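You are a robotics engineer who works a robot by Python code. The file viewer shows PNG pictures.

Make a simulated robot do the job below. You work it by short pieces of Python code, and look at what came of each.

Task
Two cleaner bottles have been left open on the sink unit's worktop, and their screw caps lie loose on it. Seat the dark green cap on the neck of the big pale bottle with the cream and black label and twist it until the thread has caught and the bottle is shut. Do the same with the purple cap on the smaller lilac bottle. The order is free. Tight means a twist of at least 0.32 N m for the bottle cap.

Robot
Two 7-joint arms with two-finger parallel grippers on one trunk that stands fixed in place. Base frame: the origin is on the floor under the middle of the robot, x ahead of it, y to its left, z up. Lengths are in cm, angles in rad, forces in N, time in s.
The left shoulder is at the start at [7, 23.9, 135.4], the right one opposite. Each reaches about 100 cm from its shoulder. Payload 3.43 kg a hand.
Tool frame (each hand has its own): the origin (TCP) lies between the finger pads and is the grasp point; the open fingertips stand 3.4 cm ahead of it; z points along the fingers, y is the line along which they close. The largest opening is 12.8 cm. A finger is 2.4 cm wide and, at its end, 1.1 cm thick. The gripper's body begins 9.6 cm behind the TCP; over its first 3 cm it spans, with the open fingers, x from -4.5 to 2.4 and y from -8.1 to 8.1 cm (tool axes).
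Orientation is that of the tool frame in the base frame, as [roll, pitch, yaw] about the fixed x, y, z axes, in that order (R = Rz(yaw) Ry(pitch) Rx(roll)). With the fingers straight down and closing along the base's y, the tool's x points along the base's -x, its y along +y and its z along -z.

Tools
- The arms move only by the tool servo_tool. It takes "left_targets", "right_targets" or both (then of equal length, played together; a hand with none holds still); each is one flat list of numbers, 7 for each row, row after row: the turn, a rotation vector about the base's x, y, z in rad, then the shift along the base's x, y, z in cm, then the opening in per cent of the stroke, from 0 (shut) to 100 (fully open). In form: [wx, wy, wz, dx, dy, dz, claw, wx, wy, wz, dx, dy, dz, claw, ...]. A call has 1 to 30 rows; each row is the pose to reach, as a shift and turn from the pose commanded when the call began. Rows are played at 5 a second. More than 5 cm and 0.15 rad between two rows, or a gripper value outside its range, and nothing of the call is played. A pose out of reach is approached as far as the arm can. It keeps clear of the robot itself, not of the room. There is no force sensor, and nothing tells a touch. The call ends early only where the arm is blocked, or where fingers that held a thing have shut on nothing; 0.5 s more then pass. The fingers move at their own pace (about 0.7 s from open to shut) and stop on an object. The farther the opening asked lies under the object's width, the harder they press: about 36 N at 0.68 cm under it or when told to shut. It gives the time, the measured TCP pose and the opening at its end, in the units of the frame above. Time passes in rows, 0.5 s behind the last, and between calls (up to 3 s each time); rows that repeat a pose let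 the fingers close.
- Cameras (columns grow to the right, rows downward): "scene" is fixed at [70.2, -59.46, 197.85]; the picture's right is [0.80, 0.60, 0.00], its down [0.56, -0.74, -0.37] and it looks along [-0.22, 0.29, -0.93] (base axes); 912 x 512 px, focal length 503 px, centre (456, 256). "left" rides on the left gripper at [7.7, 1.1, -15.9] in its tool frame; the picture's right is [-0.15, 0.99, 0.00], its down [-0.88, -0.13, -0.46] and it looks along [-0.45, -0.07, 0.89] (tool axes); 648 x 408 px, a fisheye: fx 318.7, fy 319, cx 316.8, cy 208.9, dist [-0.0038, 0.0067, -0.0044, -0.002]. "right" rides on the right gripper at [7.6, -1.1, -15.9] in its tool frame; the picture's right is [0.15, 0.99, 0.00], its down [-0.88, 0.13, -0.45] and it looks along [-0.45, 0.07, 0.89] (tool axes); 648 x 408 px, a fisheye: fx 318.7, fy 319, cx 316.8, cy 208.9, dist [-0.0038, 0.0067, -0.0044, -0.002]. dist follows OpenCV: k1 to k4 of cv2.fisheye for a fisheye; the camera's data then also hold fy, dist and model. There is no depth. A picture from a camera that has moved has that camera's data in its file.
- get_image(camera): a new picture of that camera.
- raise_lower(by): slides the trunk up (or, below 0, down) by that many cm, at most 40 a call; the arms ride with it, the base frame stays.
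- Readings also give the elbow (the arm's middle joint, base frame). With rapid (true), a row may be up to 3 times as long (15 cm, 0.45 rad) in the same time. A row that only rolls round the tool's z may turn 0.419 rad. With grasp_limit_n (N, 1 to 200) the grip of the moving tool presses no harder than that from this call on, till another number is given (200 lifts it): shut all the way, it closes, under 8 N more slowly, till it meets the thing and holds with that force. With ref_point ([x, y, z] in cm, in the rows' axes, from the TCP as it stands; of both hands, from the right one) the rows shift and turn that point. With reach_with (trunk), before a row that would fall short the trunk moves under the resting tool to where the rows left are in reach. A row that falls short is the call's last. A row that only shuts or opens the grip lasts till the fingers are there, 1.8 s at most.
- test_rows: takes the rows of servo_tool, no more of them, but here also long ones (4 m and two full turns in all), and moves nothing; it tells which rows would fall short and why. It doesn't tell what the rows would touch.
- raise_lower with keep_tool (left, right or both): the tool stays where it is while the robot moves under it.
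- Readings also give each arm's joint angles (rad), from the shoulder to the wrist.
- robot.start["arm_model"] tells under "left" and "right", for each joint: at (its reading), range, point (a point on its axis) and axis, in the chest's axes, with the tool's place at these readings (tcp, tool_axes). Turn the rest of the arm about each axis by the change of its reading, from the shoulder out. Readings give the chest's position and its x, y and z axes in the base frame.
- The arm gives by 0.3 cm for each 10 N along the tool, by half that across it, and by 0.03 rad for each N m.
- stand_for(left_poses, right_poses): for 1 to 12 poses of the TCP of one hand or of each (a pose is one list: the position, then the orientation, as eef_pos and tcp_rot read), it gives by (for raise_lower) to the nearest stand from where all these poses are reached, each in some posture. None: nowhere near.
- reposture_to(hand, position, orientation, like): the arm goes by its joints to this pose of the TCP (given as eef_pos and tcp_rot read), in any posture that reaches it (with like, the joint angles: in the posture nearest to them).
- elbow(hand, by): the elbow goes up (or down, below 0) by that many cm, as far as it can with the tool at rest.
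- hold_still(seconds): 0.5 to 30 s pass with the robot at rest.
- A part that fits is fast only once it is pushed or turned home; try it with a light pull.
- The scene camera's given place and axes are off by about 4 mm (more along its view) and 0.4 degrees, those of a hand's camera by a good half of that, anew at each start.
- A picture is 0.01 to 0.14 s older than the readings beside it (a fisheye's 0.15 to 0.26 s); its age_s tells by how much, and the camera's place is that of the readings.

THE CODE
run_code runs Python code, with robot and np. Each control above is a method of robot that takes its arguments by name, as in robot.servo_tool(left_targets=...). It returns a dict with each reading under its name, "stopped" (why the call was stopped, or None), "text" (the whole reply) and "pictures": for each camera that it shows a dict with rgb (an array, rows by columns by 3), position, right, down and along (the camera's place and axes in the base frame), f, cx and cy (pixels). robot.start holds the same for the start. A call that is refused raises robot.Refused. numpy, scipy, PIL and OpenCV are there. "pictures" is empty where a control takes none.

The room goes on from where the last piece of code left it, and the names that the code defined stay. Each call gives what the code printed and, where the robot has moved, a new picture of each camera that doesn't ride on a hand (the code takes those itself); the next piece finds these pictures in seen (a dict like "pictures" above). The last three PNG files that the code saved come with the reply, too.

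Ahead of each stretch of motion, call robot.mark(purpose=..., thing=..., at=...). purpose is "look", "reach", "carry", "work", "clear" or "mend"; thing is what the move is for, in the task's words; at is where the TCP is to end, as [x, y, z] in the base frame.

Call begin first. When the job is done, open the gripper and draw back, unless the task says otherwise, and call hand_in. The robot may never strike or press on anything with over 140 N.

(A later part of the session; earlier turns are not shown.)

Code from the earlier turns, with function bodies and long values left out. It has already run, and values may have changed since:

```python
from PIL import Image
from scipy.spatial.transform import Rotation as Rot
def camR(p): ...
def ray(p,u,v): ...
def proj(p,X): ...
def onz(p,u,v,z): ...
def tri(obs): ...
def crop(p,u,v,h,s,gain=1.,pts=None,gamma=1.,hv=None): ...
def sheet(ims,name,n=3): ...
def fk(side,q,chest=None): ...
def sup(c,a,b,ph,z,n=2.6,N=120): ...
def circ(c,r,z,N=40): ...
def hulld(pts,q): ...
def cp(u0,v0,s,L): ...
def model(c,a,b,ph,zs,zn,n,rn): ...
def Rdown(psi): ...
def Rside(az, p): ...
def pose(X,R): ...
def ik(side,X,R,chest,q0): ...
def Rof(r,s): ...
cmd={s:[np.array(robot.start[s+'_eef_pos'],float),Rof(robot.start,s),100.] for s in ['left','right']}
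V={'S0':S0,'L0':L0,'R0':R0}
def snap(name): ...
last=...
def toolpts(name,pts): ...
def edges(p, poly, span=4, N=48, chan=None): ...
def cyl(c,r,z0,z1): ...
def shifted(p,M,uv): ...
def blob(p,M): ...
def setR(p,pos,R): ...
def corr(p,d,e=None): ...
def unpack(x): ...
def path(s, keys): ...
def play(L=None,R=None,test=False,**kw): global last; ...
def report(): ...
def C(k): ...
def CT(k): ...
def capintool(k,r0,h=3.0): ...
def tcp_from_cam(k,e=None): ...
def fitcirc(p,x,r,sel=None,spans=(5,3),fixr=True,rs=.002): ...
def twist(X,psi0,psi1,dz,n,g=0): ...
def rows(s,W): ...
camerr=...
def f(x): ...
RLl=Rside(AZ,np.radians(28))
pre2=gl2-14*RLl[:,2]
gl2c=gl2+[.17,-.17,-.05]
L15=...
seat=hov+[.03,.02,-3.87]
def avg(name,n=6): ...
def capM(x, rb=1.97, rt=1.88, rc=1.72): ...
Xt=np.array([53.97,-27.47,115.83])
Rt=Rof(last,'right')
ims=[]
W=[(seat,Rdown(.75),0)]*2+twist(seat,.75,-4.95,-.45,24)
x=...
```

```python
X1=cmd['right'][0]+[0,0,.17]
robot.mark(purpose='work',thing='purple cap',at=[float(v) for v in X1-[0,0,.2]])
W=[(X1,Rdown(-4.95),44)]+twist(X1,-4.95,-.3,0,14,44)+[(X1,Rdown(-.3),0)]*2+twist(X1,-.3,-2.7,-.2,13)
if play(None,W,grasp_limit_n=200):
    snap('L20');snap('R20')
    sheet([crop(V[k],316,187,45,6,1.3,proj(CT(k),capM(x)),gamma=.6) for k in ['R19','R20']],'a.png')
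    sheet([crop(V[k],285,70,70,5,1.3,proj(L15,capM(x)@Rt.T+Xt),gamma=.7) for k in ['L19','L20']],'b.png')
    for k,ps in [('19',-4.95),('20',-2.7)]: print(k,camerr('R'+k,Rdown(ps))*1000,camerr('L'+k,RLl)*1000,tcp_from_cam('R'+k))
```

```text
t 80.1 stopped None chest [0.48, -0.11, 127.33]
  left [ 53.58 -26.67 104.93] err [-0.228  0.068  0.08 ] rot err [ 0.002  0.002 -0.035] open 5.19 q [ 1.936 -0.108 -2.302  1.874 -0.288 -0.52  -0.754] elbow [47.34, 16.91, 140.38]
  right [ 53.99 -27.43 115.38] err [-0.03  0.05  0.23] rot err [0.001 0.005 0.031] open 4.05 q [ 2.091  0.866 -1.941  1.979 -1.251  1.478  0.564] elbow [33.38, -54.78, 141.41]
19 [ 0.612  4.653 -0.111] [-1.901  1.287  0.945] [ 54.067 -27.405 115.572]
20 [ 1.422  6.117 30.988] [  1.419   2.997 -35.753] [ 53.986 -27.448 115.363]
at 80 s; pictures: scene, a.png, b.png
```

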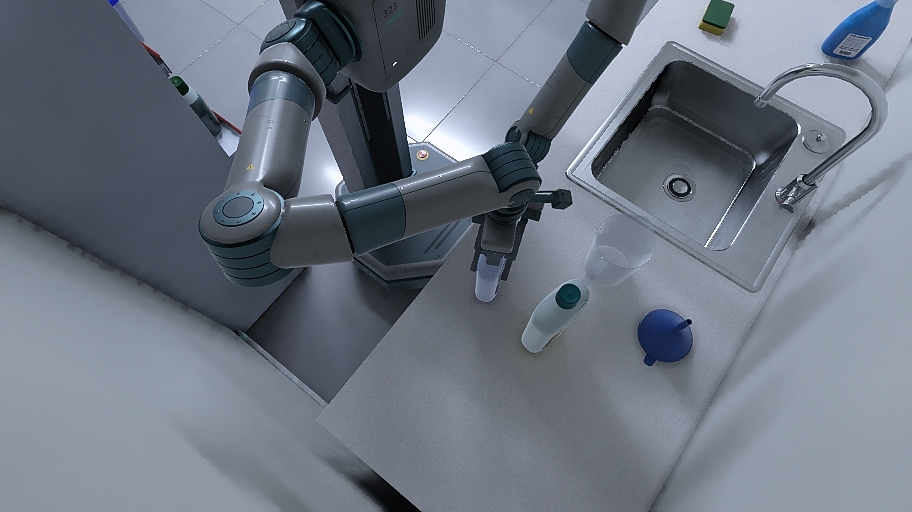

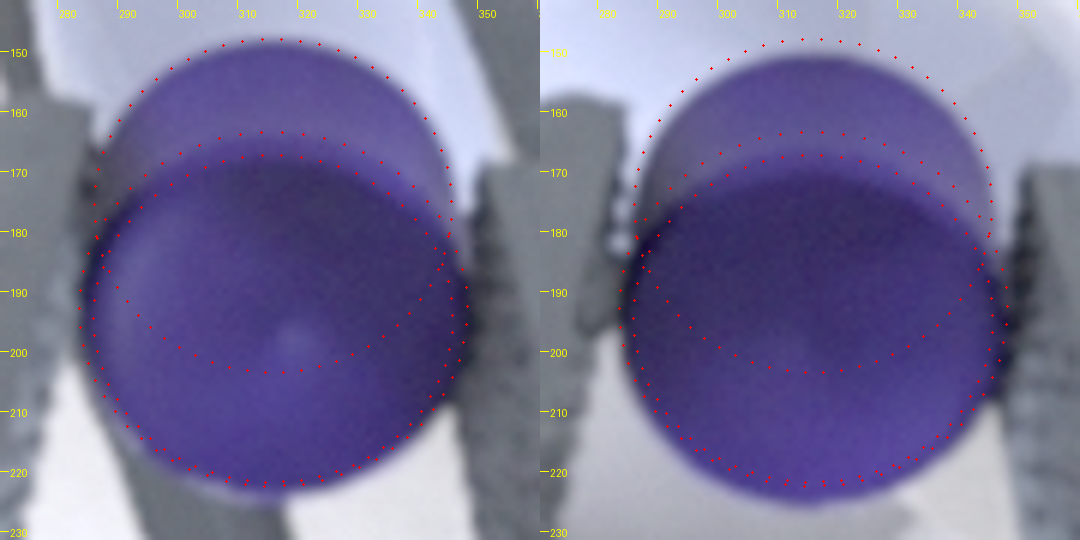

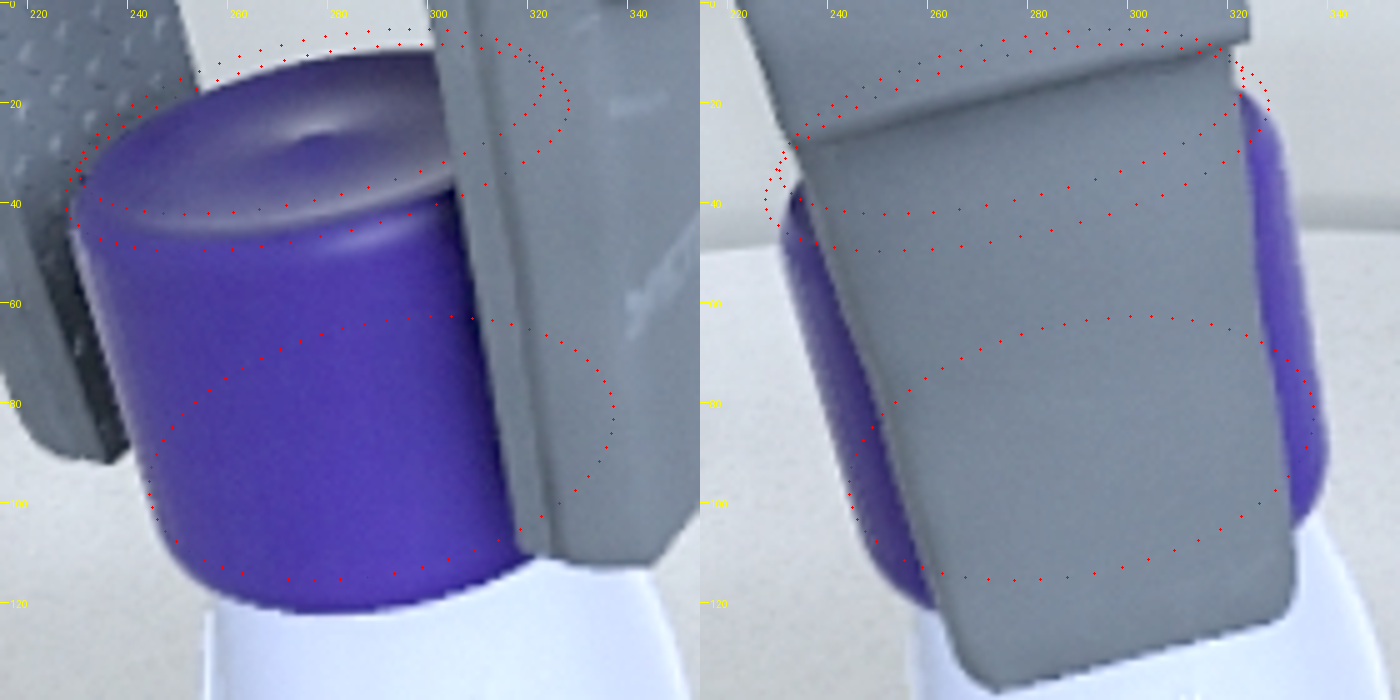

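```python
X=cmd['right'][0]+[0,0,.12]; home=np.array([67.65,-61.6,115.25])
robot.mark(purpose='carry',thing='lilac bottle',at=[float(v) for v in home])
Lp=path('left',[(1,gl2c,RLl,80),(3,gl2c,RLl,80),(14,pre2+[0,0,2],RLl,100)])
Rp=path('right',[(3,X,Rdown(-2.7),0),(7,[54.2,-28,118.5],Rdown(-2.68),0),(15,[59.8,-45,120.2],Rdown(-2.35),0),(23,[67.5,-61.3,118],Rdown(-2.03),0),(28,home,Rdown(-2.03),0)])
if play(Lp,Rp):
    snap('L21');snap('R21')
    sheet([crop(V[k],316,160,70,4,1.3) for k in ['R13','R21']],'a.png')
    M=sup([67.6,-61.55],4.3,2.45,-.668,91.2,2.55,60)
    Image.fromarray(V['L21']['rgb']).resize((1296,816),Image.BICUBIC).save('L21.png')
    sheet([crop(V[k],305,55,45,6,1.3,proj(C(k),M)) for k in ['L12','L21']],'b.png')
```

```text
t 86.5 stopped None chest [0.54, -0.19, 127.41]
  left [ 49.07 -14.95 113.57] err [-0.088  0.097  0.097] rot err [-0.002  0.    -0.002] open 12.78 q [ 2.162  0.148 -2.316  2.271 -0.255 -0.597 -0.778] elbow [43.64, 27.8, 149.42]
  right [ 67.64 -61.72 115.15] err [-0.01 -0.12 -0.1 ] rot err [ 0.003  0.001 -0.001] open 4.02 q [ 1.93   0.927 -1.939  0.904 -1.354  1.639 -1.166] elbow [33.65, -56.43, 136.73]
at 87 s; pictures: scene, a.png, L21.png, b.png
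```

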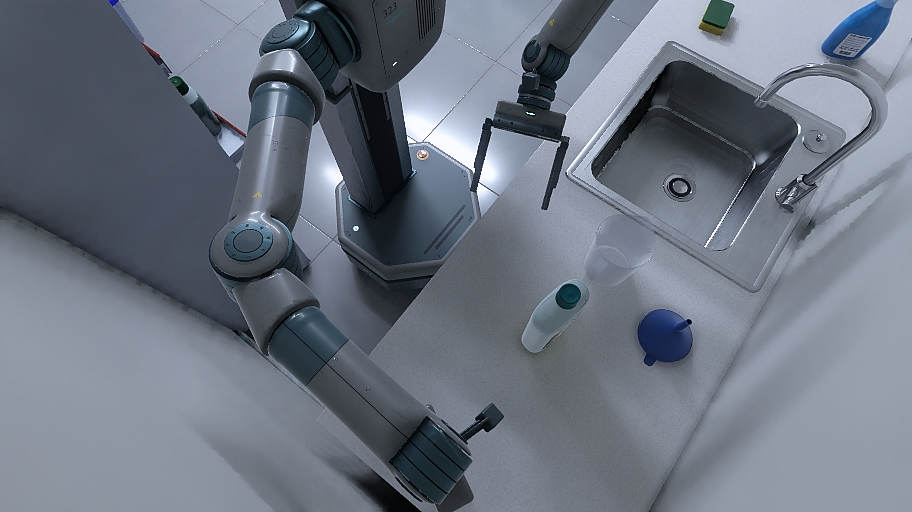

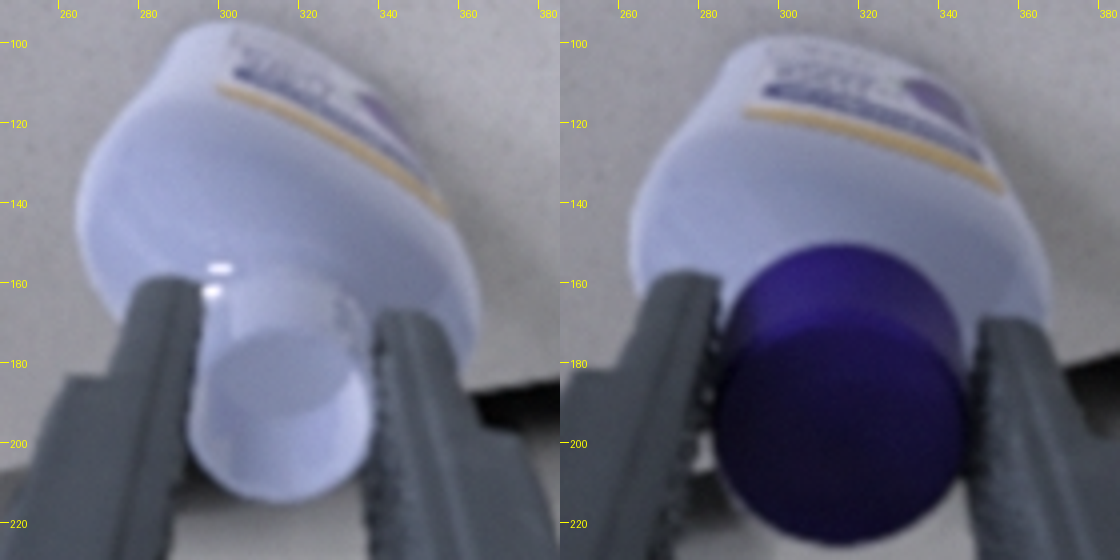

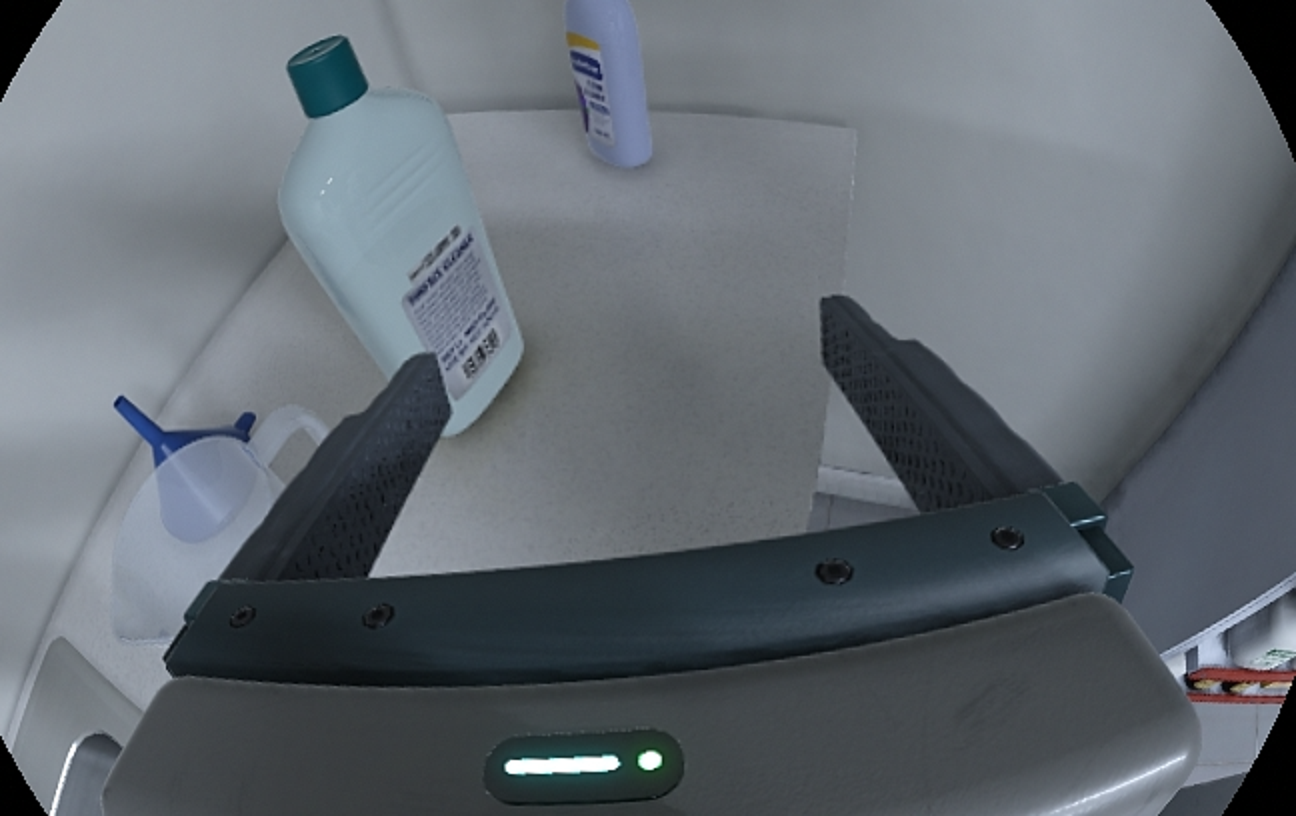

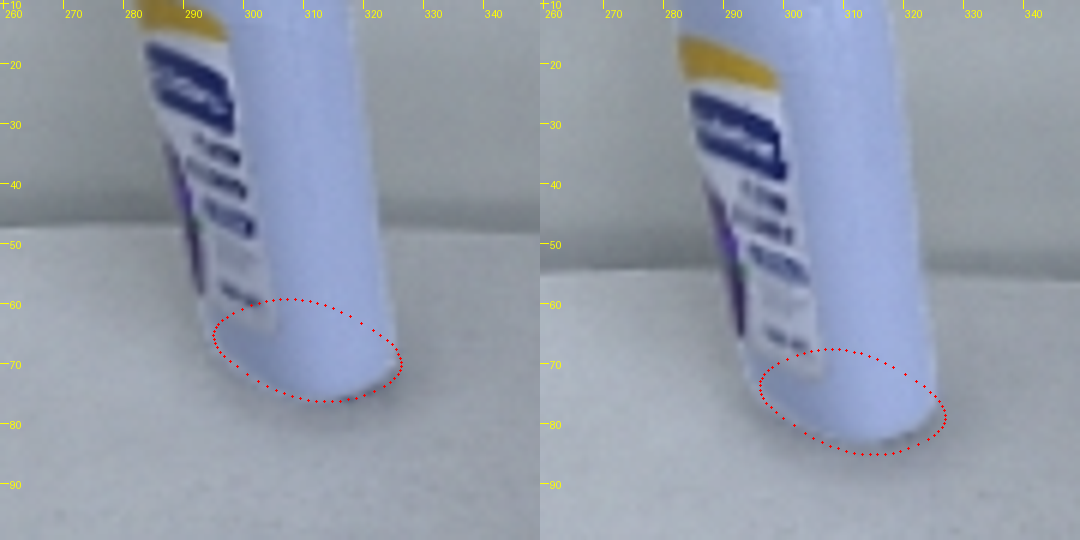

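```python
X=home-[0,0,.15]
robot.mark(purpose='clear',thing='lilac bottle',at=[52,-50,127])
Rp=path('right',[(1,X,Rdown(-2.03),0),(2,X,Rdown(-2.03),0),(3,X,Rdown(-2.03),65),(8,[67.2,-61.3,122],Rdown(-2.03),90),(16,[52,-50,127],Rdown(-2.03),100)])
if play(None,Rp):
    snap('L22');snap('R22');snap('S22')
    sheet([crop(V[k],560,350,160,2,1.4) for k in ['S0','S22']],'a.png')
    Image.fromarray(V['R22']['rgb']).resize((1296,816),Image.BICUBIC).save('R22.png')
```

```text
t 90.3 stopped None chest [0.55, -0.28, 127.28]
  left [ 48.87 -14.91 113.67] err [-0.288  0.137  0.197] rot err [-0.002  0.001 -0.004] open 12.78 q [ 2.161  0.148 -2.316  2.269 -0.255 -0.593 -0.777] elbow [43.64, 27.8, 149.42]
  right [ 51.91 -49.99 126.92] err [-0.09  0.01 -0.08] rot err [-0.001 -0.005 -0.004] open 12.76 q [ 2.286  1.18  -1.881  1.681 -1.271  1.887 -0.604] elbow [22.34, -62.52, 139.42]
at 90 s; pictures: scene, a.png, R22.png
```

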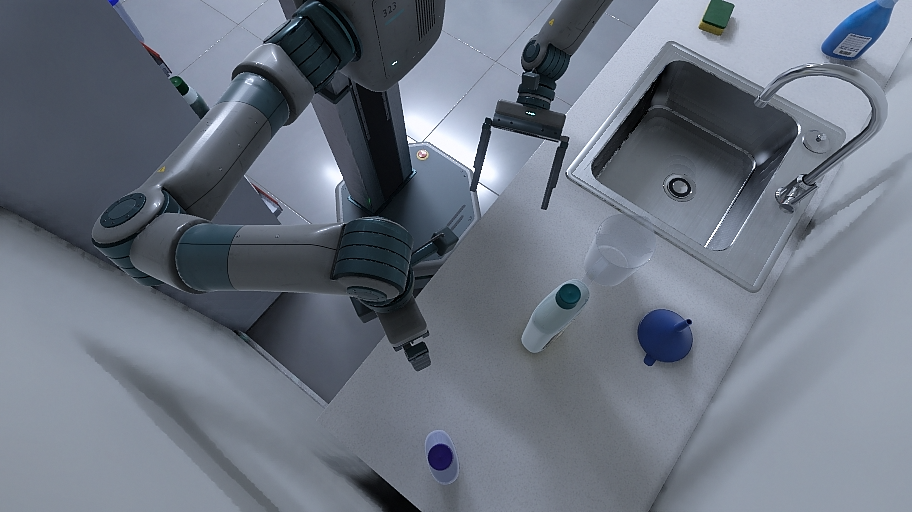

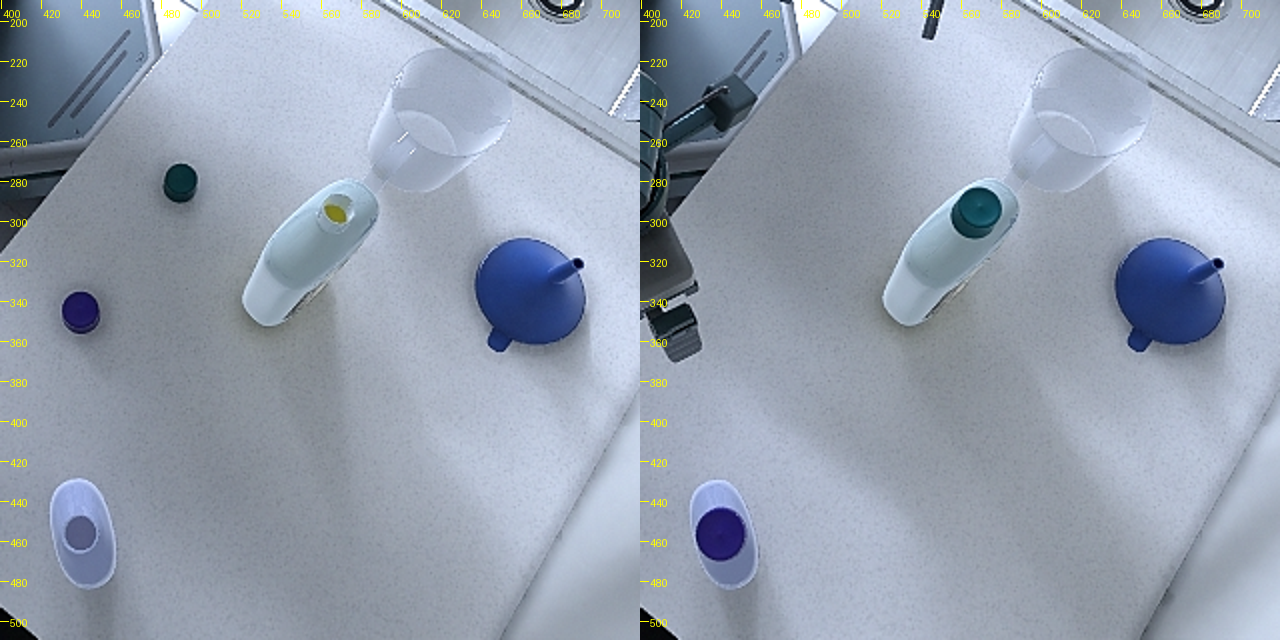

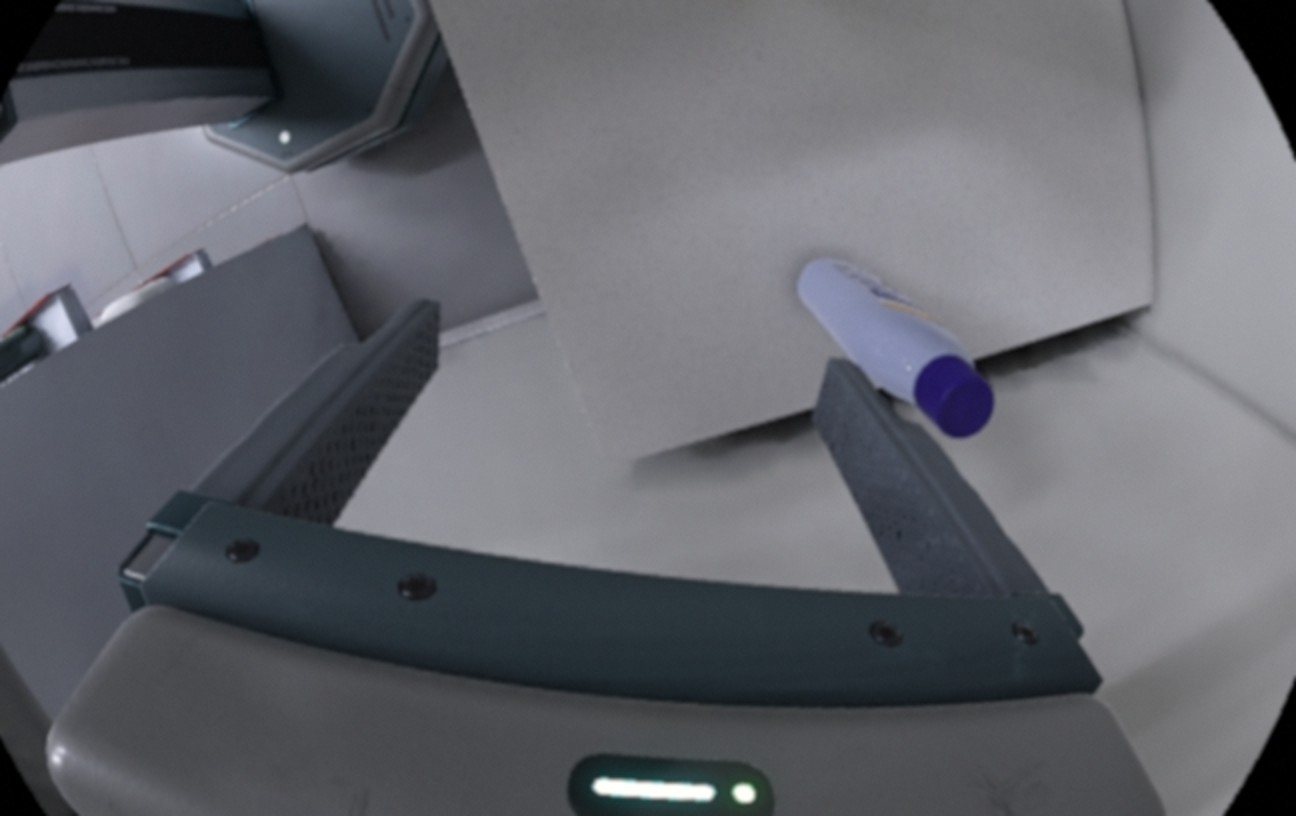

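Request:
hand_in()

```text
Handed in.
```

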